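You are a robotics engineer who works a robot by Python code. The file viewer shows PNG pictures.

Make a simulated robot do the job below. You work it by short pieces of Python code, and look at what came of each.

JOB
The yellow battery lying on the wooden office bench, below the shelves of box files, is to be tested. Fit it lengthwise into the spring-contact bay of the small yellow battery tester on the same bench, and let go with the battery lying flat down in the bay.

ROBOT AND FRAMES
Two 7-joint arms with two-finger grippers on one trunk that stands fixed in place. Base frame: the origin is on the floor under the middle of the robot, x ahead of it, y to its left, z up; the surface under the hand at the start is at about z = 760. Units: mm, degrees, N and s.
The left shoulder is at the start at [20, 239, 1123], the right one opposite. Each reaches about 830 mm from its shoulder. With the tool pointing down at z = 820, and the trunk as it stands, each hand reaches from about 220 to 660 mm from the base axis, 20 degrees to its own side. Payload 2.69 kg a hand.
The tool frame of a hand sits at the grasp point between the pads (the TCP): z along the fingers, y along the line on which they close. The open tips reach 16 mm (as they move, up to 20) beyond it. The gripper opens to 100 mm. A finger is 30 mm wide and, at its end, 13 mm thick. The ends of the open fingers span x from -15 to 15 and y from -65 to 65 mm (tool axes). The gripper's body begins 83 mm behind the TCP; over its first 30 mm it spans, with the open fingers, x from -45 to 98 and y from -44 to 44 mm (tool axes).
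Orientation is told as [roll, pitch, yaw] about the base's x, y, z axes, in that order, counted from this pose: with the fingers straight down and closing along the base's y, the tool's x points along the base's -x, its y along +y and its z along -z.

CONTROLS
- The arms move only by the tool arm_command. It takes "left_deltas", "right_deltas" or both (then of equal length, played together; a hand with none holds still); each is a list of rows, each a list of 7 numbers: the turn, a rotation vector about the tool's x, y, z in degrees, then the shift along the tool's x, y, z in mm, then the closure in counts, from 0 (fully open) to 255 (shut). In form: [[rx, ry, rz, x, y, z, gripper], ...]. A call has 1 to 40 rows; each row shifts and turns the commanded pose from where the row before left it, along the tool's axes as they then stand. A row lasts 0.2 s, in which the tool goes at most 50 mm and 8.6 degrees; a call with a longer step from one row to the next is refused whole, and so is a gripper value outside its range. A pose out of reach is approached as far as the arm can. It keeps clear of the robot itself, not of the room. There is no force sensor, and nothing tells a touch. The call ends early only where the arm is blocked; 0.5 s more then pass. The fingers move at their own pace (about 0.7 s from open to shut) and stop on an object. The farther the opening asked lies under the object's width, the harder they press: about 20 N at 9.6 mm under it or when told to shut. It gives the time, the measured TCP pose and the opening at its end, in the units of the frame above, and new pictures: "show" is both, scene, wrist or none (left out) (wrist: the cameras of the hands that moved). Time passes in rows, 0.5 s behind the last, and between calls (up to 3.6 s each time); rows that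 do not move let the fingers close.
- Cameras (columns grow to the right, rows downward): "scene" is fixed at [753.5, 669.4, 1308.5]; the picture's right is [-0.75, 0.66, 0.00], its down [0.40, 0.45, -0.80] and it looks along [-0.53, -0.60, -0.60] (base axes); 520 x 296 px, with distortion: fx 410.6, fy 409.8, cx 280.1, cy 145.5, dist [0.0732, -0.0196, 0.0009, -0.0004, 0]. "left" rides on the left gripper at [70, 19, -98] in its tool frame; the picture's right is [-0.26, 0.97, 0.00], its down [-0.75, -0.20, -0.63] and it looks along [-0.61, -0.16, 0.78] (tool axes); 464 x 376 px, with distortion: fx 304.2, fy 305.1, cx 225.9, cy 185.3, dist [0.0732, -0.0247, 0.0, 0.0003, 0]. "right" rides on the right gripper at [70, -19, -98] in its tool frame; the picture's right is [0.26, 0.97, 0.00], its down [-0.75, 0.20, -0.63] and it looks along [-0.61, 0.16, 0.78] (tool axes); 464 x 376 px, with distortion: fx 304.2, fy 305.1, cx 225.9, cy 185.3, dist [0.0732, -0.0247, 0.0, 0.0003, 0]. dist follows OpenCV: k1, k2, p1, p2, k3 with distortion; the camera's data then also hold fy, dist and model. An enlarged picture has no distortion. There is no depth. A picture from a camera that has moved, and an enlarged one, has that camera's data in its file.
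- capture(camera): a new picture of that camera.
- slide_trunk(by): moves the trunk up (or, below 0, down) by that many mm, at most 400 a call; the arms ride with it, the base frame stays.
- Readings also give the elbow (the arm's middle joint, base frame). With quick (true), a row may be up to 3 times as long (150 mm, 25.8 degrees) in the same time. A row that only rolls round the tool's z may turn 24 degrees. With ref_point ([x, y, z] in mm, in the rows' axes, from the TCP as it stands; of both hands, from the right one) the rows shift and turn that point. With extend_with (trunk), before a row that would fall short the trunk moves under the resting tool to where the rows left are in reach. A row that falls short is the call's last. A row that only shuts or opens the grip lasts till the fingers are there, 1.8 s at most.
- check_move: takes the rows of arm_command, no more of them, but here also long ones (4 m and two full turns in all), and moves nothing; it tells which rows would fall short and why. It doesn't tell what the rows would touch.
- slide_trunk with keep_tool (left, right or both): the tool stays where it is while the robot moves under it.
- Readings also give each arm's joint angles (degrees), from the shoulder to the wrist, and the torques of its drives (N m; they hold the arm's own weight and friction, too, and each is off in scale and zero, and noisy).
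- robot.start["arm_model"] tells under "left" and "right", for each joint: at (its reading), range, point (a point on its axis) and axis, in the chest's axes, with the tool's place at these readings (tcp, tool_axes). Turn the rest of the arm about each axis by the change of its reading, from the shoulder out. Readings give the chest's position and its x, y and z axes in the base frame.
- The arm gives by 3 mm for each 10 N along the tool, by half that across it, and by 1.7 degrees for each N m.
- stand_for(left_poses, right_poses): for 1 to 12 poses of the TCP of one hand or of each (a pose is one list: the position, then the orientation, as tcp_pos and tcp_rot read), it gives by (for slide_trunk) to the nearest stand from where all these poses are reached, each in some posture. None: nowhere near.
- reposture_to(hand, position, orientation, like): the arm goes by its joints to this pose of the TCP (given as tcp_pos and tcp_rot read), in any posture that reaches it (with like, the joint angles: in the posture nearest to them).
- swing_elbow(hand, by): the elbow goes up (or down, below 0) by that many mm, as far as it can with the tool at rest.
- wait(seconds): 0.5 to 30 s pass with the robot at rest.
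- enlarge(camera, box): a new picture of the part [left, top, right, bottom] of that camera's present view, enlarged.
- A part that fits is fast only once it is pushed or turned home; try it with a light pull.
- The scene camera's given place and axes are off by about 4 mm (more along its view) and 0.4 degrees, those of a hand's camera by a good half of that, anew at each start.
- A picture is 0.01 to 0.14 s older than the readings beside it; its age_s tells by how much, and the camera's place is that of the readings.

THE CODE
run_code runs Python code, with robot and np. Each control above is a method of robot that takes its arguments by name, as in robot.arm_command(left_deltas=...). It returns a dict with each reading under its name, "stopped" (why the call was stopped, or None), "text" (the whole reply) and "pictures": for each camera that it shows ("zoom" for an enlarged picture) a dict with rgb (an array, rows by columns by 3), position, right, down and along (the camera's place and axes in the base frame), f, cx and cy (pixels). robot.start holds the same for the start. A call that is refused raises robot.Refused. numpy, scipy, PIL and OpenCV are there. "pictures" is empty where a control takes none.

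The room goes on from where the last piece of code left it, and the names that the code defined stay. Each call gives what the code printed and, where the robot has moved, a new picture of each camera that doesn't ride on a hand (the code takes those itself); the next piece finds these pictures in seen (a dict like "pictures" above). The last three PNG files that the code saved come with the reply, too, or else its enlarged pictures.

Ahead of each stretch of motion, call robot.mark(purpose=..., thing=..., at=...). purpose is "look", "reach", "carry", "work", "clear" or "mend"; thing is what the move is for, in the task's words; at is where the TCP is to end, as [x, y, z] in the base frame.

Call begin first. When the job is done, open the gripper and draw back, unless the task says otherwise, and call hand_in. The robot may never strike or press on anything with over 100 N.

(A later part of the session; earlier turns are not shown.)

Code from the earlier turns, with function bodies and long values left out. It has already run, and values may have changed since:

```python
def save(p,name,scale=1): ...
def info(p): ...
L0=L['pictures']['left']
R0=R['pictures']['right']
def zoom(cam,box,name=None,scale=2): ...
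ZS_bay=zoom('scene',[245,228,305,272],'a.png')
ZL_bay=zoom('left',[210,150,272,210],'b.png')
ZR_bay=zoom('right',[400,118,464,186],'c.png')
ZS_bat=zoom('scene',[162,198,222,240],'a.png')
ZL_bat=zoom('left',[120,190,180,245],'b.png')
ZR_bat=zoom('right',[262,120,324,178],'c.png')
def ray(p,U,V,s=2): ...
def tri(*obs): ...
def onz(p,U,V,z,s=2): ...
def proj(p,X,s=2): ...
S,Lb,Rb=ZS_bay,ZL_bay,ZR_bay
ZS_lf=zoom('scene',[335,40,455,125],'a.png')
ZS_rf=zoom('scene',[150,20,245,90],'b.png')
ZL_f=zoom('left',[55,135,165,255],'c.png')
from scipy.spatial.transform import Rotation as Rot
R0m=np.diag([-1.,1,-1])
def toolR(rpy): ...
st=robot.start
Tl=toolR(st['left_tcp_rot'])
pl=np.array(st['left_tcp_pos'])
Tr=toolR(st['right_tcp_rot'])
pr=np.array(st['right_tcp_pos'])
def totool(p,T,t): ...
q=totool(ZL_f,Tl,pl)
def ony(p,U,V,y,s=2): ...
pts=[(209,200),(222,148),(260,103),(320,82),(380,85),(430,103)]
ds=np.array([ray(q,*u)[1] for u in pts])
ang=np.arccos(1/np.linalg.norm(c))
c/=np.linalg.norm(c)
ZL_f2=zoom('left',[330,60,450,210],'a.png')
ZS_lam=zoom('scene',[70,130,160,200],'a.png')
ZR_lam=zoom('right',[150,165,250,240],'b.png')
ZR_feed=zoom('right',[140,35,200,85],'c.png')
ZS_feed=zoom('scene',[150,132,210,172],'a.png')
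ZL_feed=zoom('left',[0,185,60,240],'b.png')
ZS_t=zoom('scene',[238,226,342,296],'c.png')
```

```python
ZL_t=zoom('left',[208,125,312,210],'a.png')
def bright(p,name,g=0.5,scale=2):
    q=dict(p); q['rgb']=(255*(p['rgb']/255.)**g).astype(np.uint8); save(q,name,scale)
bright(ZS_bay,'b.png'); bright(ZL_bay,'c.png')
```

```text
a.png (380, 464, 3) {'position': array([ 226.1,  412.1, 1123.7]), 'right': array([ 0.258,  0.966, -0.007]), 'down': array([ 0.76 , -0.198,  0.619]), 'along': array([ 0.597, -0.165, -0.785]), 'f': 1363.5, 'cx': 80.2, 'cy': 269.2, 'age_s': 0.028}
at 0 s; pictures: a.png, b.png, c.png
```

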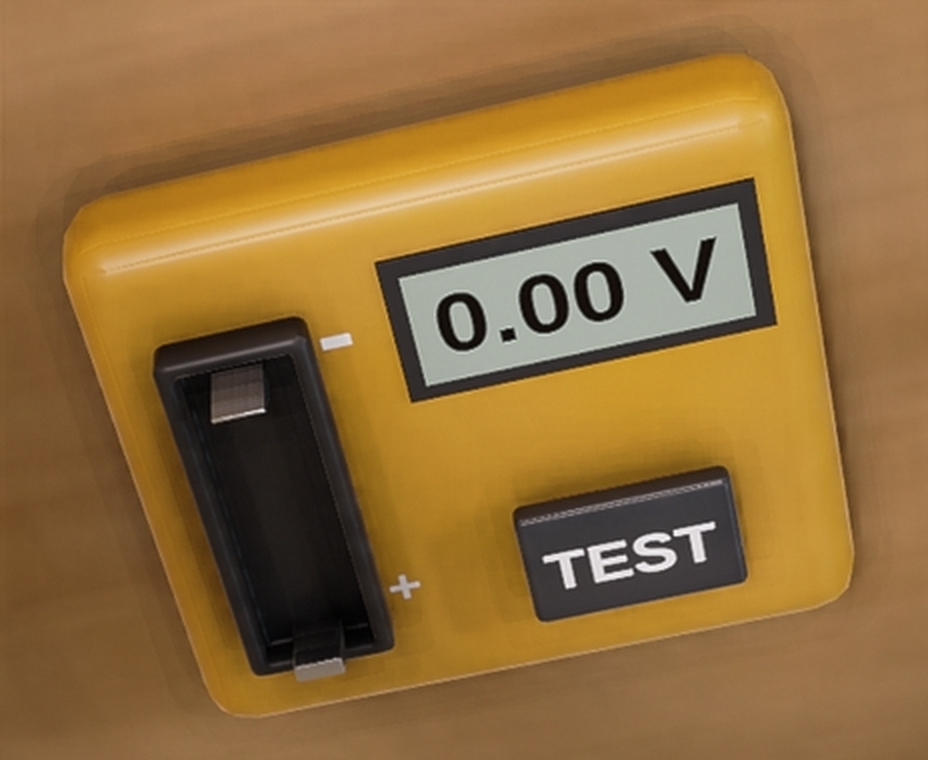

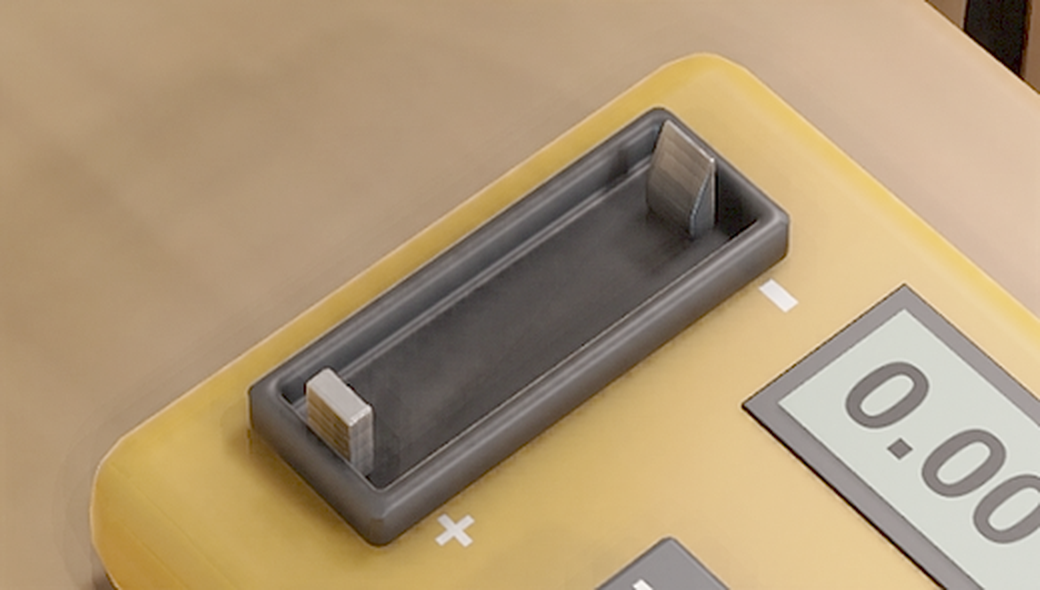

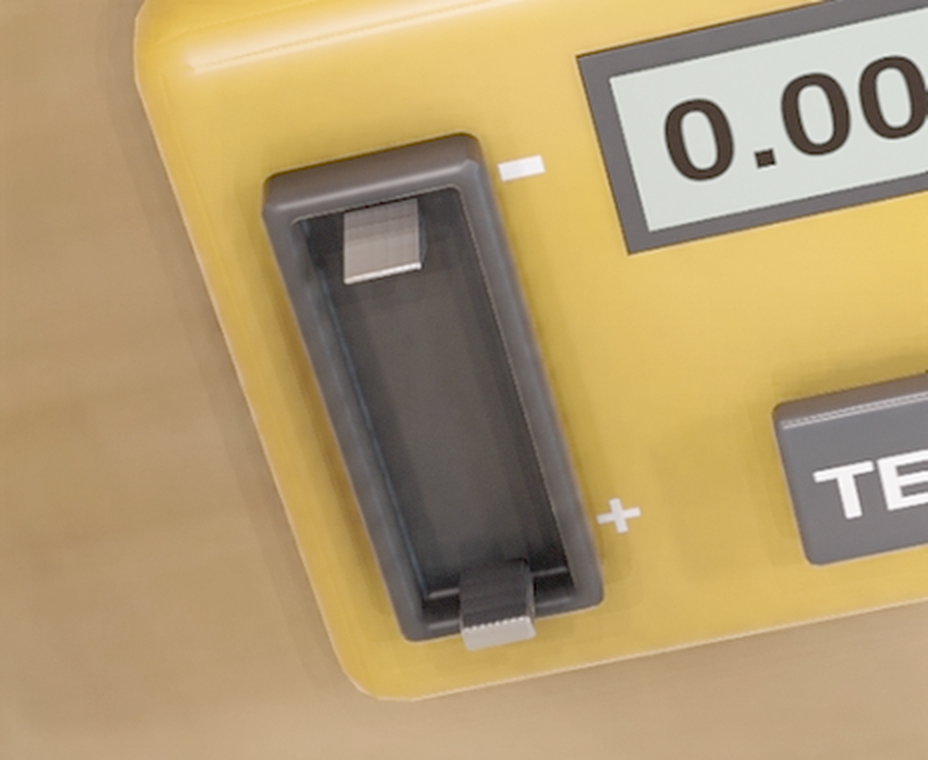

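```python
from scipy.optimize import least_squares
for p in (ZS_bay,ZS_bat,ZS_lf,ZS_rf,ZS_lam,ZS_feed,ZS_t): p['cam']='S';p['view']='S'
for p in (ZL_bay,ZL_bat,ZL_f,ZL_f2,ZL_feed,ZL_t,L0): p['cam']='L';p['view']='L0'
for p in (ZR_bay,ZR_bat,ZR_lam,ZR_feed,R0): p['cam']='R';p['view']='R0'
OBS=dict(plus=[(S,454.5,530.5),(Lb,619,515)],minus=[(S,778,296),(Lb,521,167)],
 d1=[(S,905,284),(Lb,577,56)],d2=[(S,741,406),(Lb,627,254)],
 d3=[(ZS_t,857,390),(ZL_t,754,178)],d4=[(ZS_t,752,473),(ZL_t,777,324)],
 p1=[(S,306,383),(Lb,467,649),(Rb,547,657)],p2=[(S,328,369),(Lb,462,627),(Rb,563,637)],p3=[(S,371,408),(Lb,532,617),(Rb,622,651)],p4=[(S,351,422),(Lb,535,636),(Rb,606,671)],
 m1=[(S,668,121),(Lb,346,281),(Rb,922,240)],m2=[(S,714,158),(Lb,420,266)],
 bm=[(ZL_bat,306,259),(ZR_bat,474,159)],
 l0=[(ZS_lam,418,299),(ZR_lam,93,470)],l1=[(ZS_lam,502,308),(ZR_lam,221,423)],l2=[(ZS_lam,622,445),(ZR_lam,660,507)],l3=[(ZS_lam,507,499),(ZR_lam,615,635)],l4=[(ZS_lam,389,357),(ZR_lam,191,557)],
 f1=[(ZS_feed,582,342),(ZL_feed,527,326),(ZR_feed,720,402)],f2=[(ZS_feed,533,367),(ZL_feed,575,379),(ZR_feed,697,527)],
 f3=[(ZS_feed,497,267),(ZL_feed,352,364),(ZR_feed,361,305)],f4=[(ZS_feed,448,291),(ZL_feed,396,417),(ZR_feed,343,433)])
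COR={}
def apply(p,e):
    B=np.stack([p['right'],p['down'],p['along']],1)
    u,_,vt=np.linalg.svd(B);B=u@vt
    q=dict(p); q['position']=p['position']+B@e[:3]; B2=B@Rot.from_rotvec(np.radians(e[3:])).as_matrix()
    q['right'],q['down'],q['along']=B2.T; return q
def C(p,cor=None):
    cor=COR if cor is None else cor
    return apply(p,cor.get(p['cam'],np.zeros(6))+(cor.get(p['view'],np.zeros(6)) if p['view']!=p['cam'] else 0))
def BA(OBS,verbose=True,extra=None):
    views=sorted({o[0]['view'] for v in OBS.values() for o in v}-{'S'}); keys=['S','L','R']+views
    sig={'S':[2.5,2.5,4,.3,.3,.3],'L':[1.5,1.5,2,.18,.18,.18],'R':[1.5,1.5,2,.18,.18,.18]}
    names=list(OBS); X0=np.array([tri(*OBS[n])[0] for n in names])
    def un(x): return {k:x[6*i:6*i+6] for i,k in enumerate(keys)},dict(zip(names,x[6*len(keys):].reshape(-1,3)))
    def f(x):
        cor,P=un(x); r=[cor[k]/np.array(sig.get(k,[.3,.3,.3,.08,.08,.08])) for k in keys]; cache={}
        for n in names:
            for p,U,V in OBS[n]:
                if id(p) not in cache: cache[id(p)]=C(p,cor)
                r.append((proj(cache[id(p)],P[n])[0]-[U,V])/1.5)
        for grp in (['plus','minus','d1','d2','d3','d4'],['f1','f2','f3','f4'],['l1','l2','l3','l4']):
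            zz=np.array([P[n][2] for n in grp]); r.append((zz-zz.mean())/0.2)
        if extra: r.append(extra(cor,P))
        return np.concatenate(r)
    s=least_squares(f,np.r_[np.zeros(6*len(keys)),X0.ravel()],loss='soft_l1')
    cor,P=un(s.x); COR.clear(); COR.update(cor)
    if verbose:
        for k in keys: print(k,cor[k])
        for n in names: print(n,P[n].round(1),[np.round(np.linalg.norm(proj(C(p),P[n])[0]-[U,V]),1).item() for p,U,V in OBS[n]])
    return P
P=BA(OBS)
def T(*o): return tri(*[(C(p),U,V) for p,U,V in o])
```

```text
S [ 2.43   1.55   1.14  -0.216  0.099 -0.419]
L [-0.193  1.728 -2.48  -0.009 -0.249  0.123]
R [-0.286 -0.625  1.644 -0.059 -0.091 -0.197]
L0 [-0.008  0.046 -0.035 -0.002 -0.031  0.021]
R0 [-0.011 -0.023  0.029 -0.011 -0.016 -0.028]
plus [504.2 373.8 785.7] [0.2, 0.2]
minus [454.9 373.8 785.7] [0.4, 0.3]
d1 [442.7 382.4 785.8] [0.8, 0.6]
d2 [468.8 382.3 785.7] [0.8, 0.8]
d3 [442.6 438.3 785.8] [0.6, 0.5]
d4 [468.6 438.2 785.8] [0.5, 0.4]
p1 [509.4 354.7 797.5] [1.7, 1.5, 2.4]
p2 [506.4 354.7 797.4] [0.2, 1.9, 1.9]
p3 [506.5 362.2 797.5] [1.6, 3.9, 1.6]
p4 [509.2 362.2 797.6] [0.7, 1.4, 0.7]
m1 [455.  354.5 799.4] [0.5, 0.8, 0.5]
m2 [454.9 362.4 799.7] [0.3, 0.2]
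bm [509.2 186.6 766.6] [2.7, 1.8]
l0 [610.7  50.4 840.8] [0.4, 0.2]
l1 [598.7  64.5 840.7] [0.8, 0.5]
l2 [598.6 120.2 840.6] [0.7, 0.5]
l3 [622.6 120.3 840.7] [1.1, 0.9]
l4 [622.8  64.5 840.8] [0.5, 0.4]
f1 [457.   47.5 782.3] [1.4, 0.9, 0.8]
f2 [465.2  47.6 782.2] [1.1, 0.3, 0.3]
f3 [457.1  24.5 782. ] [1.0, 2.2, 0.5]
f4 [465.2  24.5 782.2] [1.8, 0.5, 0.6]
at 0 s; pictures: none, as the robot has not moved
```

```python
cS=C(S);cL=C(Lb);cR=C(Rb)
for uv in [(714,158),(702,186),(694,205),(691,220),(692,237),(714,228),(371,408),(371,470),(351,422),(351,461)]: print('y362.4',uv,ony(cS,*uv,362.4).round(1))
for uv in [(668,121),(655,153),(647,180),(646,205)]: print('y354.5',uv,ony(cS,*uv,354.5).round(1))
print('rim corners',T((S,379,513),(Lb,598,603)),T((S,783,218),(Lb,470,164)),T((S,254,388),(Lb,408,636),(Rb,441,630)),T((S,661,110),(Lb,270,207),(Rb,851,131)))
for uv in [(381,546),(788,258),(251,428)]: print('base',onz(cS,*uv,785.7).round(1))
for z in (791,792,793):
    print(z,[onz(cL,*uv,z).round(1) for uv in [(292,222),(455,187),(572,595),(424,612)]],[onz(cS,*uv,z).round(1) for uv in [(381,489),(757,223),(280,392)]],[onz(cR,*uv,z).round(1) for uv in [(856,160),(476,613)]])
# floor edge
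for z in (785,786,787,788): print(z,onz(cS,500,268,z).round(1),onz(cL,372,440,z).round(1))
# battery
cb=[C(ZS_bat),C(ZL_bat),C(ZR_bat)]
print('nub',[onz(cb[0],385,417,z).round(1) for z in (766,767,768)])
sil=[(0,[(415,314),(500,230),(590,145),(495,389),(580,309),(660,229)]),(1,[(275,311),(380,403),(484,495),(365,228),(460,317),(562,413)]),(2,[(396,200),(382,370),(368,510),(546,200),(527,370),(511,515)])]
def f(x):
    c=np.array([532,x[0],x[1]]);a=np.array([np.cos(x[2]),np.sin(x[2]),0]);r=[]
    for i,ps in sil:
        for u in ps:
            o,d=ray(cb[i],*u);n=np.cross(a,d);n/=np.linalg.norm(n);r.append(abs((o-c)@n)-x[3])
    return r
s=least_squares(f,[195,767,.3,7]);print(s.x,np.degrees(s.x[2]),s.fun.round(2))
bc=np.array([532,s.x[0],s.x[1]]);ba=np.array([np.cos(s.x[2]),np.sin(s.x[2]),0])
def along(p,U,V,c,a):
    o,d=ray(p,U,V); t=np.linalg.lstsq(np.stack([a,-d],1),o-c,rcond=None)[0]; return t[0],np.linalg.norm(c+a*t[0]-o-d*t[1])
print(along(cb[0],385,417,bc,ba),along(cb[0],398,405,bc,ba),along(cb[1],306,259,bc,ba),along(cb[2],474,159,bc,ba))
```

```text
y362.4 (714, 158) [454.9 362.4 799.7]
y362.4 (702, 186) [456.7 362.4 796.2]
y362.4 (694, 205) [457.9 362.4 793.8]
y362.4 (691, 220) [458.3 362.4 791.5]
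y362.4 (692, 237) [458.1 362.4 788.3]
y362.4 (714, 228) [454.6 362.4 787.1]
y362.4 (371, 408) [506.5 362.4 798. ]
y362.4 (371, 470) [506.8 362.4 787.3]
y362.4 (351, 422) [509.4 362.4 798. ]
y362.4 (351, 461) [509.6 362.4 791.3]
y354.5 (668, 121) [454.9 354.5 799.2]
y354.5 (655, 153) [456.9 354.5 795.1]
y354.5 (647, 180) [458.1 354.5 791.3]
y354.5 (646, 205) [458.2 354.5 786.9]
rim corners (array([511.657, 369.589, 791.253]), array([0.159, 0.159])) (array([449.711, 369.103, 790.937]), array([0.184, 0.184])) (array([511.675, 347.355, 791.266]), array([0.262, 0.472, 0.644])) (array([449.549, 347.567, 790.884]), array([0.067, 0.066, 0.041]))
base [511.7 370.  785.7]
base [450.3 370.5 785.7]
base [512.6 348.1 785.7]
791 [array([451.9, 349.4, 791. ]), array([452. , 367.1, 791. ]), array([510. , 366.8, 791. ]), array([508.2, 349.9, 791. ])] [array([509.3, 367.3, 791. ]), array([452.6, 367.5, 791. ]), array([509.5, 349.7, 791. ])] [array([452. , 350.2, 791. ]), array([509.6, 350. , 791. ])]
792 [array([451.3, 349.6, 792. ]), array([451.3, 367.2, 792. ]), array([509.2, 366.9, 792. ]), array([507.4, 350.1, 792. ])] [array([509.8, 367.9, 792. ]), array([453.1, 368.1, 792. ]), array([509.9, 350.3, 792. ])] [array([451.7, 349.2, 792. ]), array([509., 349., 792.])]
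793 [array([450.6, 349.8, 793. ]), array([450.6, 367.4, 793. ]), array([508.4, 367.1, 793. ]), array([506.6, 350.3, 793. ])] [array([510.3, 368.5, 793. ]), array([453.7, 368.7, 793. ]), array([510.4, 350.9, 793. ])] [array([451.4, 348.3, 793. ]), array([508.5, 348.1, 793. ])]
785 [476.2 349.1 785. ] [487.1 349.2 785. ]
786 [476.7 349.7 786. ] [486.3 349.4 786. ]
787 [477.2 350.3 787. ] [485.5 349.6 787. ]
788 [477.8 350.9 788. ] [484.8 349.8 788. ]
nub [array([555.3, 201.2, 766. ]), array([555.7, 202. , 767. ]), array([556. , 202.9, 768. ])]
[194.076 766.521   0.31    6.826] 17.75279689331601 [-0.23  0.05 -0.01  0.16  0.45  0.3   0.14  0.05  0.03 -0.08 -0.25 -0.48
  0.04 -0.09  0.04 -0.13 -0.04  0.05]
(np.float64(24.679535622785806), np.float64(0.008248743481820463)) (np.float64(22.36359868522861), np.float64(0.05642342451842565)) (np.float64(-23.681801582732046), np.float64(0.31290126417826164)) (np.float64(-24.094109752050855), np.float64(0.1642690598546406))
at 0 s; pictures: none, as the robot has not moved
```

```python
cR0=C(R0)
for uv in [(568,168),(535,255),(502,342)]: print([onz(cR0,*uv,z).round(1) for z in (764,778)])
print([onz(cb[2],*uv,z).round(1) for uv in [(178,0),(2,440)] for z in (764,778)])
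print([onz(cb[0],*uv,z).round(1) for uv in [(530,2),(2,287)] for z in (760,764)])
print('bracket',onz(cR0,502,347,790))
state={}
def upd(r):
    state['r']=r; state['p']=np.array(r['left_tcp_pos'],float); state['R']=toolR(r['left_tcp_rot'])
upd(robot.start)
cmd={'p':state['p'].copy(),'R':state['R'].copy(),'g':0}
def rows_to(way,p0=None,R0_=None):
    p=(cmd['p'] if p0 is None else p0).copy();Rm=(cmd['R'] if R0_ is None else R0_).copy();rows=[]
    for q,Rq,g in way:
        rows.append([*np.degrees(Rot.from_matrix(Rm.T@Rq).as_rotvec()),*(Rm.T@(q-p)),g]);p=np.array(q,float);Rm=Rq
    return [[float(v) for v in r] for r in rows]
Rg=toolR([0,0,17.75])
way=[(np.array([532,194,830.]),Rg,180),(np.array([532,194,782.]),Rg,180),(np.array([532,194,850.]),Rg,180),(np.array([481,358.5,850.]),toolR([0,0,0]),180),(np.array([481,358.5,808.]),toolR([0,0,0]),180)]
print(robot.check_move(left_deltas=rows_to(way))['text'])
```

```text
[array([458.2, 153.4, 764. ]), array([453.7, 149.5, 778. ])]
[array([512.4, 154.2, 764. ]), array([505.6, 150.3, 778. ])]
[array([579.4, 155.1, 764. ]), array([569.8, 151.2, 778. ])]
[array([502.2, 155.4, 764. ]), array([495.9, 151.4, 778. ]), array([551.1, 155.3, 764. ]), array([542.7, 151.3, 778. ])]
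[array([500.5, 144.8, 760. ]), array([502.3, 148.7, 764. ]), array([578.4, 145.1, 760. ]), array([579.6, 149. , 764. ])]
bracket [565.293 148.955 790.   ]
every row is in reach
at 0 s; pictures: scene
```

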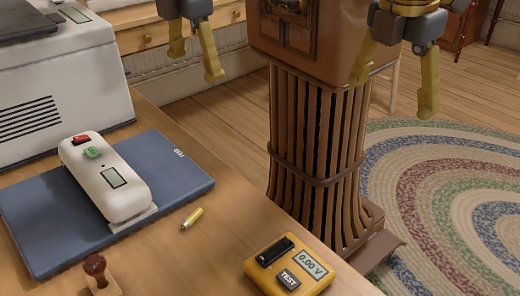

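```python
from scipy.spatial.transform import Slerp
def curve(ctrl,R1,g1,n,g0=None,turn_end=0.85):
    pts=np.array([cmd['p']]+[np.array(c,float) for c in ctrl])
    def bez(t):
        q=pts.copy()
        while len(q)>1: q=q[:-1]*(1-t)+q[1:]*t
        return q[0]
    ts=np.linspace(0,1,300);Q=np.array([bez(t) for t in ts]);sl=np.r_[0,np.cumsum(np.linalg.norm(np.diff(Q,axis=0),axis=1))]
    sp=Slerp([0,1],Rot.from_matrix([cmd['R'],R1]));g0=cmd['g'] if g0 is None else g0;way=[]
    for i in range(1,n+1):
        u=i/n;e=0.3*u+0.7*(3*u*u-2*u**3);t=np.interp(e*sl[-1],sl,ts) if sl[-1]>1e-6 else e;w=min(1,e/turn_end)
        way.append((bez(t),sp(w).as_matrix(),int(round(g0+(g1-g0)*w))))
    return way
def go(way,**k):
    r=robot.arm_command(left_deltas=rows_to(way),**k)
    cmd['p']=np.array(way[-1][0],float);cmd['R']=way[-1][1];cmd['g']=way[-1][2];upd(r)
    print({k:r[k] for k in ('stopped','time','left_tcp_pos','left_tcp_rot','left_opening','left_joint angles','left_joint torques','left_elbow','chest position')});print('cmd',cmd['p'])
    return r
way=curve([[500,215,900],[532,194,812]],Rg,175,12)
print(np.abs(np.array(rows_to(way))).max(0))
robot.mark(purpose='reach',thing='yellow battery',at=[532,194,782])
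r=go(way)
def zl(box,name,view):
    z=zoom('left',box,name);z['cam']='L';z['view']=view;z['tp']=state['p'].copy();z['tR']=state['R'].copy();return z
def zs(box,name):
    z=zoom('scene',box,name);z['cam']='S';z['view']='S';return z
def cl(name,view):
    z=robot.capture(camera='left')['pictures']['left'];z['cam']='L';z['view']=view;z['tp']=state['p'].copy();z['tR']=state['R'].copy();save(z,name,2);return z
L1=cl('a.png','L1');print(info(totool(L1,state['R'],state['p'])))
ZS1=zs([140,140,240,240],'b.png')
```

```text
[  0.023   0.11    2.332  24.987  27.85   23.682 175.   ]
{'stopped': None, 'time': 3.8, 'left_tcp_pos': [533.2, 194.1, 811.9], 'left_tcp_rot': [0.1, -0.1, 17.9], 'left_opening': 30.7, 'left_joint angles': [118.0, -13.9, -8.9, 82.5, 23.8, -36.9, 6.9], 'left_joint torques': [16.62, 1.61, -0.55, -5.34, 0.21, 0.27, 0.0], 'left_elbow': [309.9, 165.9, 1245.6], 'chest position': [19.0, 0.6, 1122.8]}
cmd [532. 194. 812.]
{'position': array([ 71.079,  17.407, -99.094]), 'right': array([-0.258,  0.966, -0.001]), 'down': array([-0.751, -0.2  , -0.629]), 'along': array([-0.608, -0.162,  0.777]), 'f': 304.2, 'cx': 225.9, 'cy': 185.3, 'fy': 305.1, 'dist': array([ 0.073, -0.025,  0.   ,  0.   ,  0.   ]), 'model': 'radial', 'age_s': 0.05, 'cam': 'L', 'view': 'L1', 'tp': array([533.2, 194.1, 811.9]), 'tR': array([[-0.952, -0.307,  0.001],
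       [-0.307,  0.952,  0.002],
       [-0.002,  0.002, -1.   ]])}
b.png (295, 520, 3) {'position': array([ 753.5,  669.4, 1308.5]), 'right': array([-0.747,  0.665,  0.   ]), 'down': array([ 0.398,  0.447, -0.801]), 'along': array([-0.533, -0.599, -0.598]), 'f': 1216.5, 'cx': 524.8, 'cy': 16.2, 'age_s': 0.052}
at 4 s; pictures: scene, a.png, b.png
```

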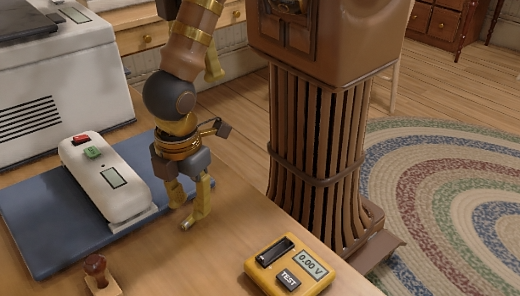

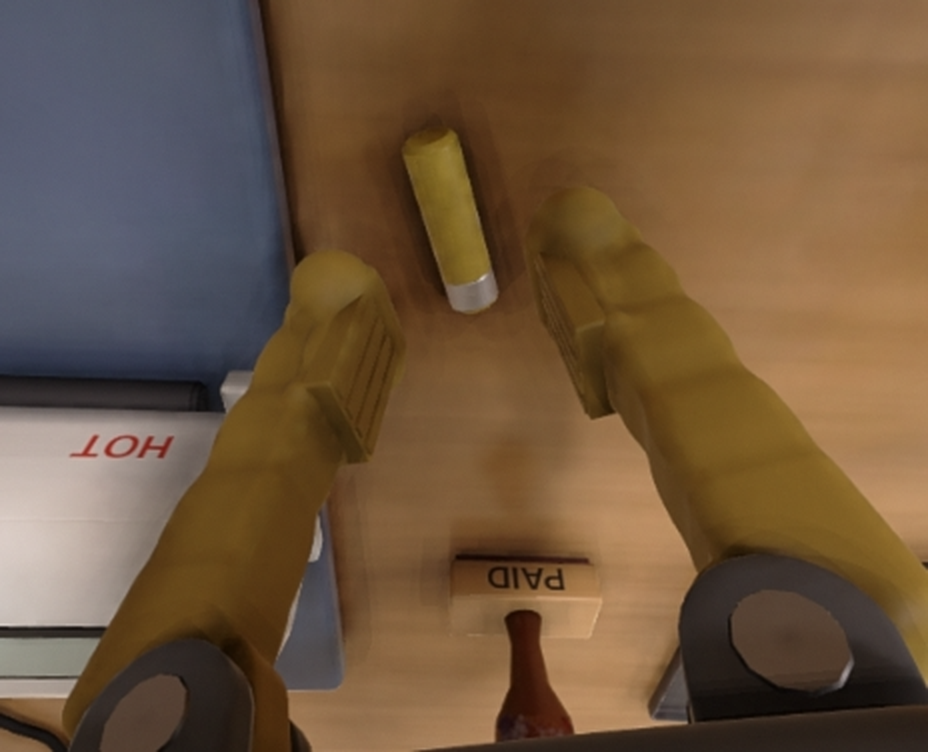

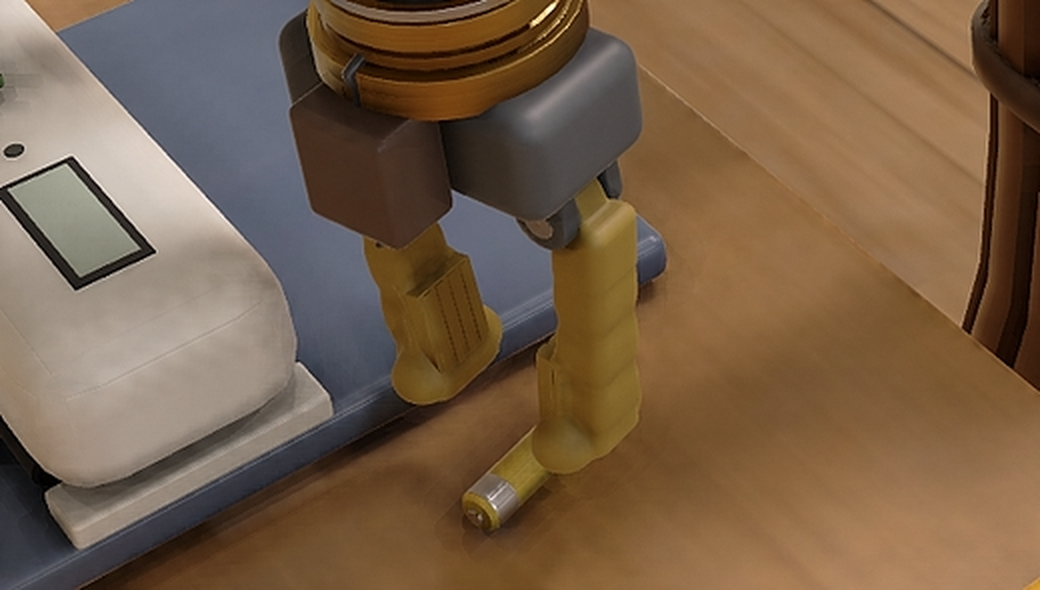

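```python
ZL1b=zl([170,55,290,165],'a.png','L1')
ZL1f=zl([135,85,325,240],'b.png','L1')
ZS1b=zs([160,175,220,235],'c.png')
```

```text
a.png (380, 464, 3) {'position': array([460.1, 188.6, 910.9]), 'right': array([-0.052,  0.999,  0.003]), 'down': array([0.775, 0.039, 0.63 ]), 'along': array([ 0.629,  0.035, -0.776]), 'f': 1069.0, 'cx': 217.7, 'cy': 451.0, 'age_s': 0.05}
b.png (380, 464, 3) {'position': array([460.1, 188.6, 910.9]), 'right': array([-0.052,  0.999,  0.003]), 'down': array([0.775, 0.039, 0.63 ]), 'along': array([ 0.629,  0.035, -0.776]), 'f': 748.5, 'cx': 222.1, 'cy': 245.2, 'age_s': 0.05}
c.png (295, 520, 3) {'position': array([ 753.5,  669.4, 1308.5]), 'right': array([-0.747,  0.665,  0.   ]), 'down': array([ 0.398,  0.447, -0.801]), 'along': array([-0.533, -0.599, -0.598]), 'f': 2024.6, 'cx': 701.4, 'cy': -144.6, 'age_s': 0.052}
at 4 s; pictures: a.png, b.png, c.png
```

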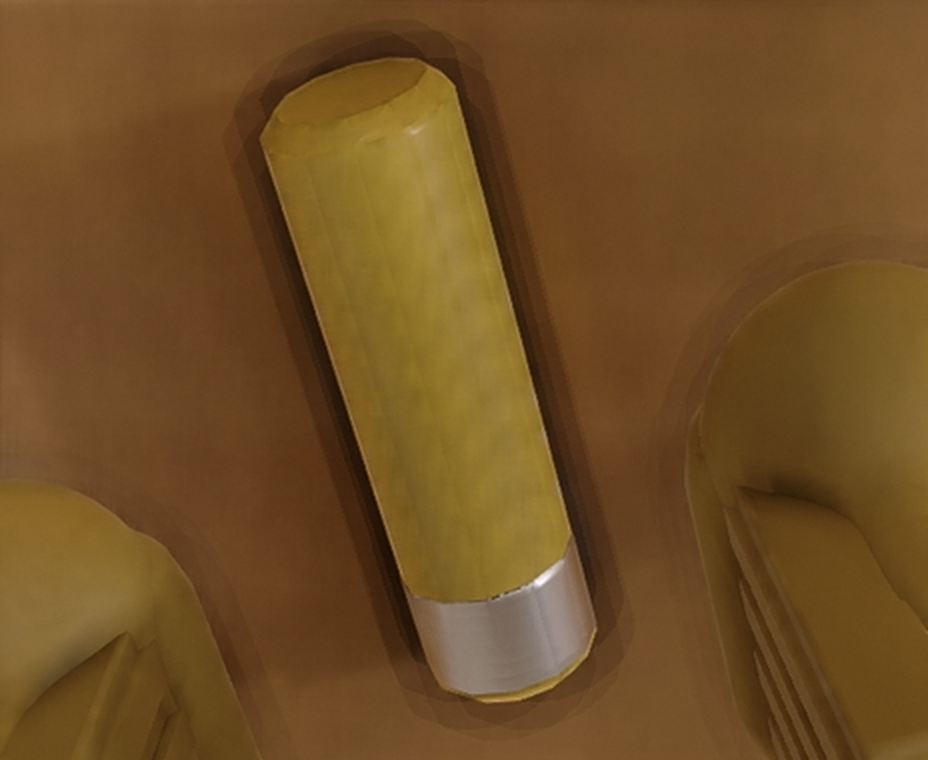

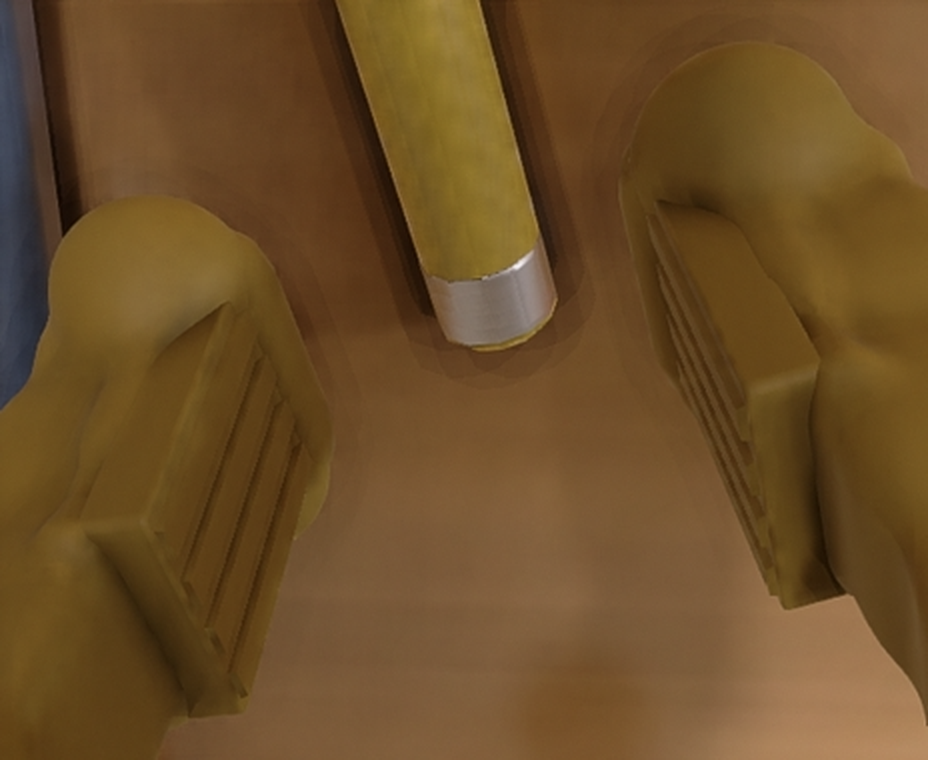

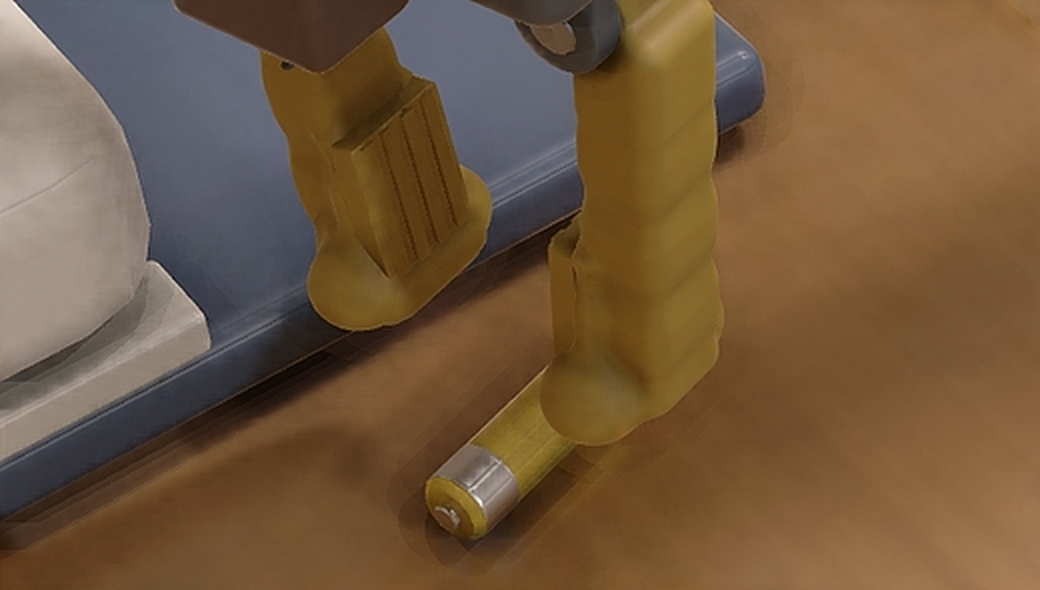

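```python
ZL1h=zl([25,180,130,250],'a.png','L1')
ZL1p=zl([220,265,310,325],'b.png','L1')
r2=robot.enlarge(camera='right',box=[240,215,310,275])['pictures']['zoom'];r2['cam']='R';r2['view']='R0';ZR_p=r2;save(r2,'c.png',2);print(info(r2))
```

```text
a.png (380, 464, 3) {'position': array([460.1, 188.6, 910.9]), 'right': array([-0.052,  0.999,  0.003]), 'down': array([0.775, 0.039, 0.63 ]), 'along': array([ 0.629,  0.035, -0.776]), 'f': 1398.4, 'cx': 900.4, 'cy': 55.2, 'age_s': 0.05}
b.png (380, 464, 3) {'position': array([460.1, 188.6, 910.9]), 'right': array([-0.052,  0.999,  0.003]), 'down': array([0.775, 0.039, 0.63 ]), 'along': array([ 0.629,  0.035, -0.776]), 'f': 1583.2, 'cx': 30.6, 'cy': -372.3, 'age_s': 0.05}
{'position': array([ 353.4,   60.5, 1095.3]), 'right': array([-0.258,  0.966, -0.002]), 'down': array([0.751, 0.202, 0.628]), 'along': array([ 0.607,  0.16 , -0.778]), 'f': 1945.0, 'cx': -80.2, 'cy': -188.4, 'age_s': 0.056, 'cam': 'R', 'view': 'R0'}
at 4 s; pictures: a.png, b.png, c.png
```

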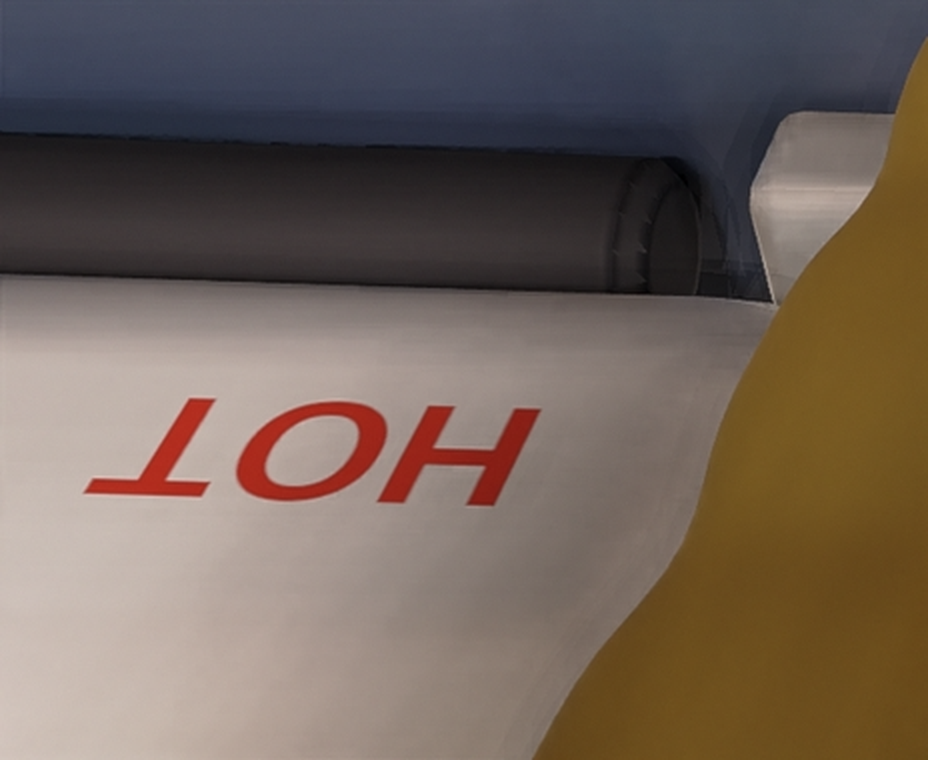

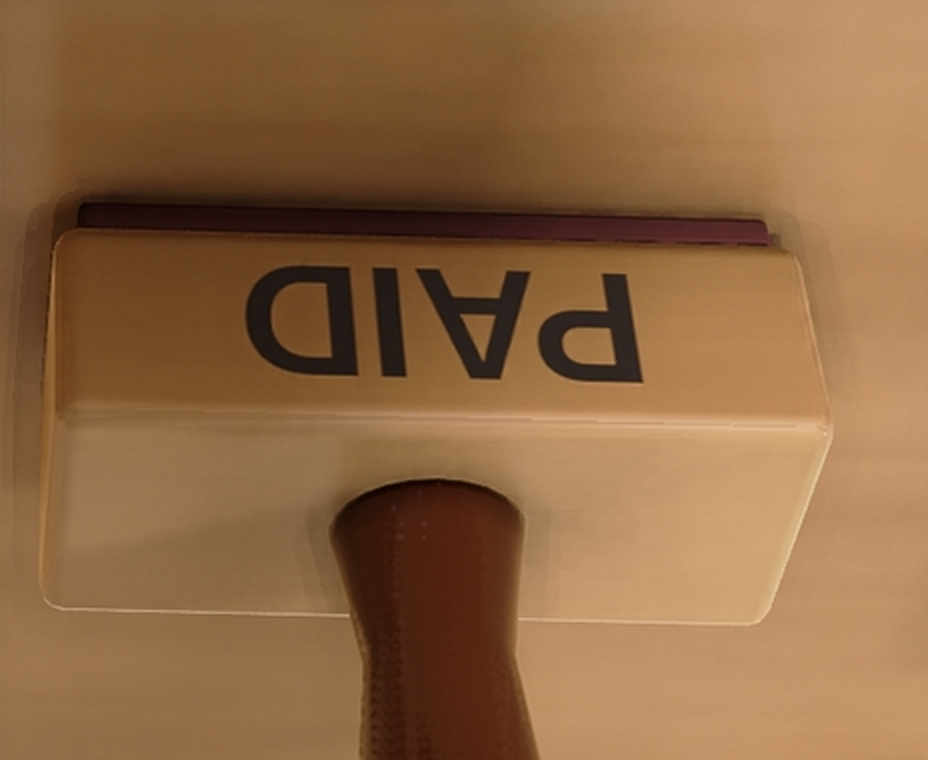

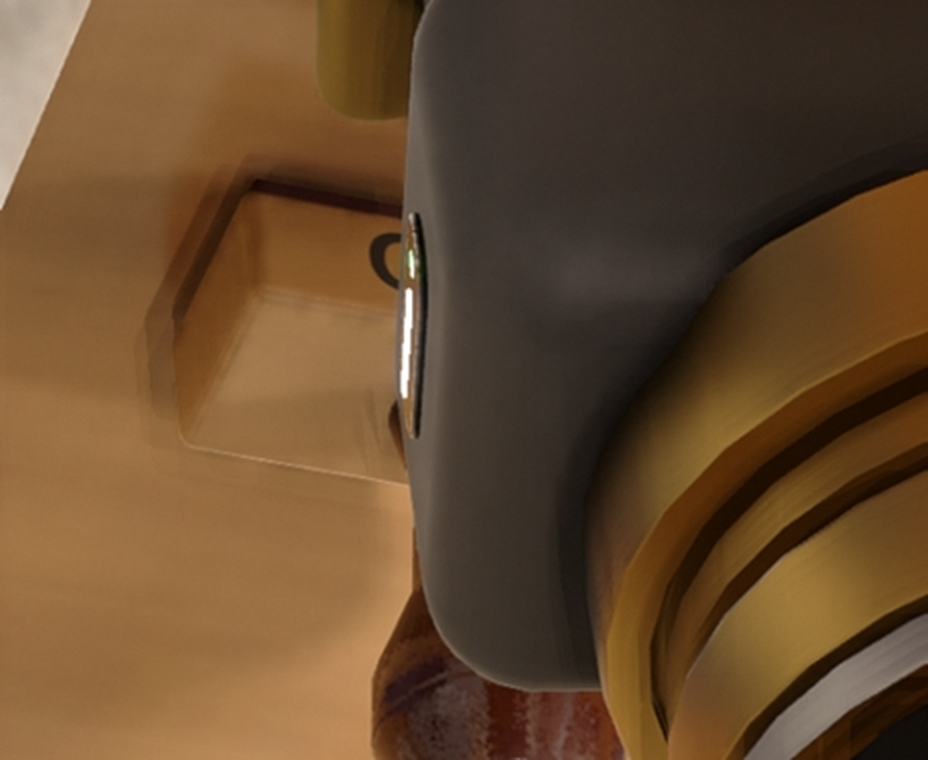

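```python
import inspect
VS=[.7,.7,.7,.1,.1,.1]
def BA(OBS,verbose=True,extra=None):
    views=sorted({o[0]['view'] for v in OBS.values() for o in v}-{'S'}); keys=['S','L','R']+views
    sig={'S':[2.5,2.5,4,.3,.3,.3],'L':[1.5,1.5,2,.18,.18,.18],'R':[1.5,1.5,2,.18,.18,.18]}
    names=list(OBS); X0=np.array([tri(*OBS[n])[0] for n in names])
    def un(x): return {k:x[6*i:6*i+6] for i,k in enumerate(keys)},dict(zip(names,x[6*len(keys):].reshape(-1,3)))
    def f(x):
        cor,P=un(x); r=[cor[k]/np.array(sig.get(k,VS)) for k in keys]; cache={}
        for n in names:
            for p,U,V in OBS[n]:
                if id(p) not in cache: cache[id(p)]=C(p,cor)
                r.append((proj(cache[id(p)],P[n])[0]-[U,V])/1.5)
        for grp in (['plus','minus','d1','d2','d3','d4'],['f1','f2','f3','f4'],['l1','l2','l3','l4']):
            zz=np.array([P[n][2] for n in grp]); r.append((zz-zz.mean())/0.2)
        if extra: r.append(extra(cor,P))
        return np.concatenate(r)
    s=least_squares(f,np.r_[np.zeros(6*len(keys)),X0.ravel()],loss='soft_l1')
    cor,P=un(s.x); COR.clear(); COR.update(cor)
    if verbose:
        for k in keys: print(k,cor[k])
        for n in names: print(n,P[n].round(1),[np.round(np.linalg.norm(proj(C(p),P[n])[0]-[U,V]),1).item() for p,U,V in OBS[n]])
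    return P
OBS.update(h1=[(ZR_lam,776,186),(ZL1h,541,409)],h2=[(ZR_lam,774,221),(ZL1h,493,506)],h3=[(ZR_lam,614,189),(ZL1h,83,493)],h4=[(ZR_lam,633,158),(ZL1h,189,398)],
 bm=[(ZL_bat,304,259),(ZR_bat,474,159),(ZL1b,351,92)],
 pa=[(ZL1f,145,523),(ZS1b,433,82)],pb=[(ZL1f,245,708),(ZS1b,353,152)])
P=BA(OBS)
def tt(X,z=ZL1f): return z['tR'].T@(X-z['tp'])
print(tt(P['pa']),tt(P['pb']))
cb=[C(ZS_bat),C(ZL_bat),C(ZR_bat),C(ZL1b)]
sil=sil[:3]+[(3,[(267,160),(335,380),(408,597),(460,105),(515,320),(572,535)])]
s=least_squares(f,[195,767,.3,7]);print(s.x,np.degrees(s.x[2]),s.fun.round(2))
bc=np.array([532,s.x[0],s.x[1]]);ba=np.array([np.cos(s.x[2]),np.sin(s.x[2]),0])
print(along(cb[0],385,417,bc,ba),along(cb[0],398,405,bc,ba),along(cb[3],351,92,bc,ba),along(cb[2],474,159,bc,ba))
print('battery in tool',tt(bc))
def conefit(p,pts):
    ds=np.array([ray(p,*u)[1] for u in pts]); c=np.linalg.lstsq(ds,np.ones(len(ds)),rcond=None)[0]; ang=np.arccos(1/np.linalg.norm(c)); return c/np.linalg.norm(c),ang
cf=C(ZL1f);cs=C(ZS1b)
for nm,pts in (('L -y near',[(49,290),(58,245),(95,210),(150,196),(200,208)]),('L +y near',[(636,125),(660,80),(700,50),(750,42),(800,57),(835,85)])):
    c,a=conefit(cf,pts); print(nm,[tt(cf['position']+c*r/np.sin(a)).round(1) for r in (7,7.5,8,8.5)])
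for nm,pts in (('S -y far',[(314,262),(308,288),(318,314),(345,329),(375,328)]),('S +y far',[(551,365),(541,395),(550,425),(580,443),(610,442)])):
    c,a=conefit(cs,pts); o=cs['position']; oo=tt(o);dd=ZL1f['tR'].T@c
    for x in (-7.5,-9): t=(x-oo[0])/dd[0]; print(nm,(oo+dd*t).round(1),t*np.sin(a))
```

```text
S [ 1.947  2.027  0.521 -0.209  0.108 -0.332]
L [ 0.146  1.985 -2.357  0.024 -0.266  0.163]
R [-0.893 -0.788  1.36  -0.049 -0.126 -0.144]
L0 [-0.162  0.096 -0.133  0.011 -0.079  0.018]
L1 [ 0.197  0.17  -0.057 -0.003  0.016  0.02 ]
R0 [-0.172 -0.156  0.14  -0.015 -0.034 -0.037]
plus [504.8 373.4 784.9] [0.1, 0.1]
minus [455.4 373.4 784.9] [0.4, 0.3]
d1 [443.2 382.1 785. ] [0.8, 0.6]
d2 [469.3 382.  784.9] [0.8, 0.8]
d3 [443.2 438.1 784.9] [0.5, 0.4]
d4 [469.2 437.9 785. ] [0.5, 0.4]
p1 [509.9 354.2 796.7] [1.6, 1.5, 2.2]
p2 [506.9 354.3 796.6] [0.2, 1.8, 1.9]
p3 [507.  361.8 796.7] [1.6, 3.9, 1.7]
p4 [509.8 361.8 796.8] [0.7, 1.4, 0.8]
m1 [455.5 354.2 798.6] [0.6, 0.9, 0.4]
m2 [455.3 362.  798.9] [0.1, 0.1]
bm [509.4 185.7 766. ] [2.0, 1.3, 0.3]
l0 [611.   49.2 840.3] [0.4, 0.2]
l1 [599.   63.3 840.1] [0.7, 0.5]
l2 [599.  119.1 840.1] [0.7, 0.5]
l3 [623.  119.3 840.2] [1.3, 0.9]
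l4 [623.2  63.3 840.2] [0.6, 0.4]
f1 [457.   46.5 781.6] [1.4, 1.0, 0.8]
f2 [465.2  46.5 781.5] [1.1, 0.3, 0.3]
f3 [457.1  23.4 781.3] [1.0, 2.2, 0.5]
f4 [465.2  23.4 781.5] [1.7, 0.6, 0.6]
h1 [570.1 126.6 807.8] [1.1, 0.4]
h2 [570.5 126.4 814.4] [0.5, 0.2]
h3 [570.6 105.4 814.3] [0.9, 0.3]
h4 [570.6 107.7 807.3] [0.3, 0.1]
pa [530.2 170.9 832.7] [0.0, 0.1]
pb [549.4 177.3 832.4] [0.3, 0.6]
[  9.963 -21.087 -20.828] [-10.302 -20.952 -20.568]
[193.015 765.641   0.31    6.865] 17.759871066225713 [-0.26  0.   -0.08  0.13  0.44  0.31  0.06 -0.03 -0.04 -0.04 -0.22 -0.46
 -0.12 -0.23 -0.08 -0.01  0.05  0.12  0.2   0.38  0.14 -0.09 -0.15 -0.06]
(np.float64(25.09287916603849), np.float64(0.004599349882622783)) (np.float64(22.771931639812777), np.float64(0.04648775482038139)) (np.float64(-23.653130552991115), np.float64(0.18078588105541696)) (np.float64(-23.666356537466342), np.float64(0.02289471609101418))
battery in tool [ 1.556 -0.745 46.255]
L -y near [array([ 22.8, -16.8, -12.3]), array([ 19.4, -19.2,  -5.8]), array([ 16. , -21.7,   0.6]), array([ 12.5, -24.1,   7. ])]
L +y near [array([ 23.8,  24.4, -14.3]), array([20.4, 24.9, -8. ]), array([17.1, 25.4, -1.7]), array([13.7, 25.9,  4.6])]
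S -y far [ -7.5 -30.   17.4] 8.471666633163087
S -y far [ -9.  -28.2  15.2] 8.435232917070069
S +y far [-7.5 23.3 16.7] 8.679717670976464
S +y far [-9.  24.9 14.5] 8.642389199131978
at 4 s; pictures: none, as the robot has not moved
```

```python
def onx(p,U,V,x,s=2):
    o,d=ray(p,U,V,s); return o+d*(x-o[0])/d[0]
q1=totool(C(ZL1f),ZL1f['tR'],ZL1f['tp']); q0=totool(C(ZL_f),Tl,pl); q02=totool(C(ZL_f2),Tl,pl)
print(q1['position'],q0['position'])
for uv,x in [((145,523),10),((226,303),10),((245,708),-10),((303,447),-10),((750,388),10),((655,200),10),((785,608),-10),((247,235),10),((330,420),-10),((620,185),10),((668,372),-10)]: print('30mm',uv,onx(q1,*uv,x).round(1))
for uv,x in [((449,430),10),((466,190),10),((612,665),-10),((467,118),10),((610,322),-10)]: print('open',uv,onx(q0,*uv,x).round(1))
for uv,x in [((388,232),10),((397,462),10),((398,700),-10)]: print('open+',uv,onx(q02,*uv,x).round(1))
qs=totool(C(ZS1b),ZL1f['tR'],ZL1f['tp'])
for uv,x in [((391,277),-10),((470,222),10),((405,318),-10),((486,245),10)]: print('scene',uv,onx(qs,*uv,x).round(1))
```

```text
[  70.841   17.697 -102.326] [  69.239   18.349 -101.984]
30mm (145, 523) [ 10.  -21.1 -20.9]
30mm (226, 303) [ 10.  -18.4   7.5]
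30mm (245, 708) [-10.  -20.8 -20.9]
30mm (303, 447) [-10.  -18.6  12.5]
30mm (750, 388) [ 10.   22.2 -20.3]
30mm (655, 200) [10.  18.8  7.6]
30mm (785, 608) [-10.   21.9 -21.2]
30mm (247, 235) [ 10.  -17.7  18.9]
30mm (330, 420) [-10.  -16.1  16. ]
30mm (620, 185) [10.  16.3 11.5]
30mm (668, 372) [-10.   16.9  11.7]
open (449, 430) [ 10.  -40.9 -21.7]
open (466, 190) [ 10.  -48.2   4.2]
open (612, 665) [-10.  -40.6 -22.1]
open (467, 118) [ 10.  -51.4  14.2]
open (610, 322) [-10.  -50.1  14.7]
open+ (388, 232) [10.  51.3  4.1]
open+ (397, 462) [ 10.   43.2 -23.1]
open+ (398, 700) [-10.   43.4 -22.5]
scene (391, 277) [-10.  -18.2   7.8]
scene (470, 222) [ 10.  -18.4  11.3]
scene (405, 318) [-10.  -16.8  17.1]
scene (486, 245) [ 10.  -15.4  15.4]
at 4 s; pictures: none, as the robot has not moved
```

```python
tgt=cmd['p']+cmd['R']@np.array([1.0,-1.3,30.3]);print(tgt)
robot.mark(purpose='reach',thing='yellow battery',at=tgt.round(1).tolist())
way=curve([[tgt[0],tgt[1],800],tgt],Rg,190,5)
way+=[(tgt,Rg,195),(tgt,Rg,242),(tgt,Rg,242)]
r=go(way)
ZL2=zl([135,85,325,240],'a.png','L2')
ZS2=zs([160,185,220,245],'b.png')
```

```text
[531.444 192.457 781.7  ]
{'stopped': None, 'time': 6.4, 'left_tcp_pos': [531.7, 192.2, 781.2], 'left_tcp_rot': [0.0, 0.0, 17.8], 'left_opening': 12.6, 'left_joint angles': [113.5, -13.4, -8.7, 80.2, 23.6, -34.5, 6.9], 'left_joint torques': [15.89, 1.22, -0.63, -5.73, 0.19, 0.13, 0.09], 'left_elbow': [318.0, 168.2, 1221.9], 'chest position': [19.0, 0.6, 1122.8]}
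cmd [531.444 192.457 781.7  ]
a.png (380, 464, 3) {'position': array([458.4, 189.8, 880.6]), 'right': array([-0.047,  0.999,  0.   ]), 'down': array([0.775, 0.036, 0.631]), 'along': array([ 0.63 ,  0.03 , -0.776]), 'f': 748.5, 'cx': 222.1, 'cy': 245.2, 'age_s': 0.031}
b.png (295, 520, 3) {'position': array([ 753.5,  669.4, 1308.5]), 'right': array([-0.747,  0.665,  0.   ]), 'down': array([ 0.398,  0.447, -0.801]), 'along': array([-0.533, -0.599, -0.598]), 'f': 2027.5, 'cx': 701.8, 'cy': -194.1, 'age_s': 0.066}
at 6 s; pictures: scene, a.png, b.png
```

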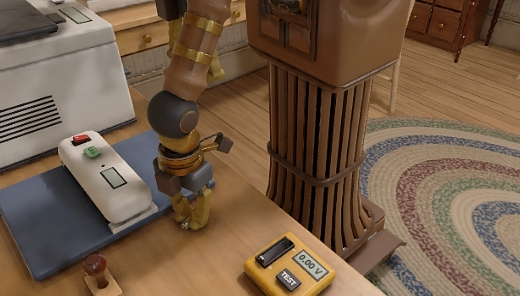

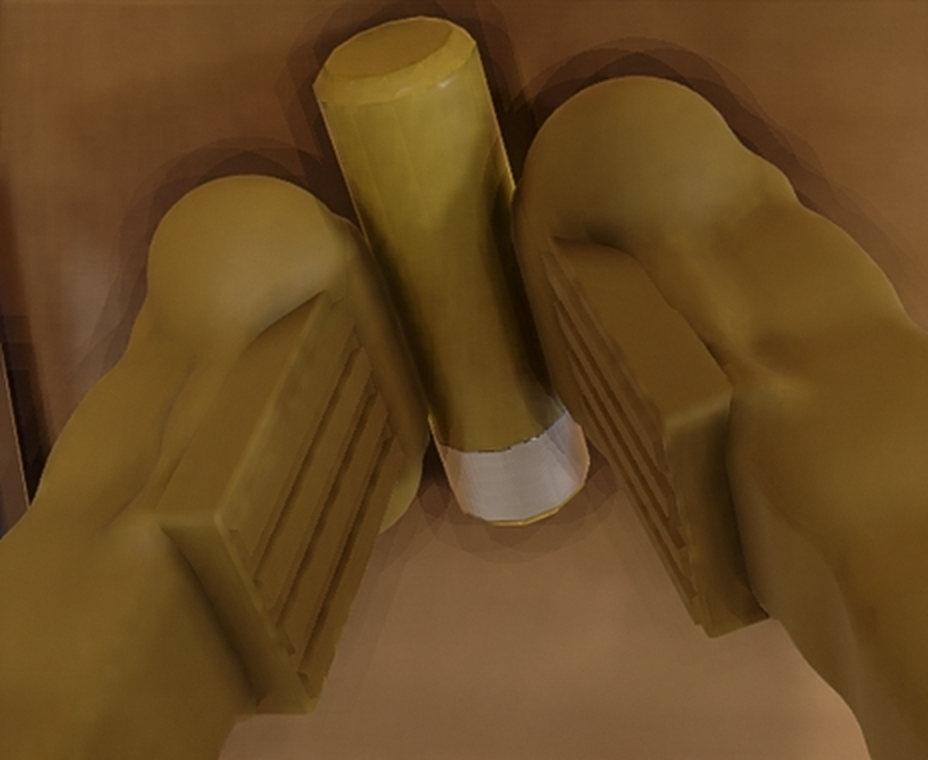

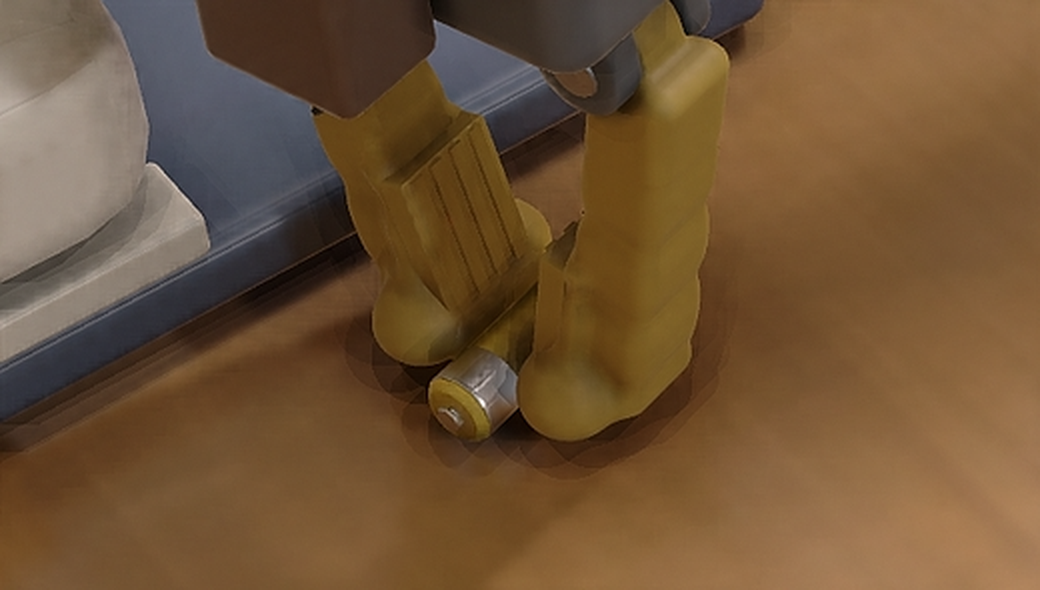

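```python
robot.mark(purpose='carry',thing='yellow battery',at=[481,358,835])
way=curve([[531.4,192.5,798],[529,200,812]],toolR([0,0,17]),242,4)
r=go(way)
ZL3=zl([135,85,325,240],'a.png','L3')
ZS3=zs([165,175,225,235],'b.png')
```

```text
{'stopped': None, 'time': 7.6, 'left_tcp_pos': [529.1, 198.4, 811.7], 'left_tcp_rot': [0.1, -0.1, 17.1], 'left_opening': 12.6, 'left_joint angles': [118.3, -12.9, -8.4, 83.5, 23.0, -36.1, 5.8], 'left_joint torques': [16.64, 2.2, -0.76, -5.27, 0.13, 0.08, 0.02], 'left_elbow': [314.0, 171.0, 1248.0], 'chest position': [19.1, 0.7, 1122.8]}
cmd [529. 200. 812.]
a.png (380, 464, 3) {'position': array([456.8, 196. , 910.1]), 'right': array([-0.038,  0.999,  0.   ]), 'down': array([0.776, 0.029, 0.63 ]), 'along': array([ 0.63 ,  0.024, -0.776]), 'f': 748.5, 'cx': 222.1, 'cy': 245.2, 'age_s': 0.032}
b.png (295, 520, 3) {'position': array([ 753.5,  669.4, 1308.5]), 'right': array([-0.747,  0.665,  0.   ]), 'down': array([ 0.398,  0.447, -0.801]), 'along': array([-0.533, -0.599, -0.598]), 'f': 2024.6, 'cx': 677.0, 'cy': -144.6, 'age_s': 0.068}
at 8 s; pictures: scene, a.png, b.png
```

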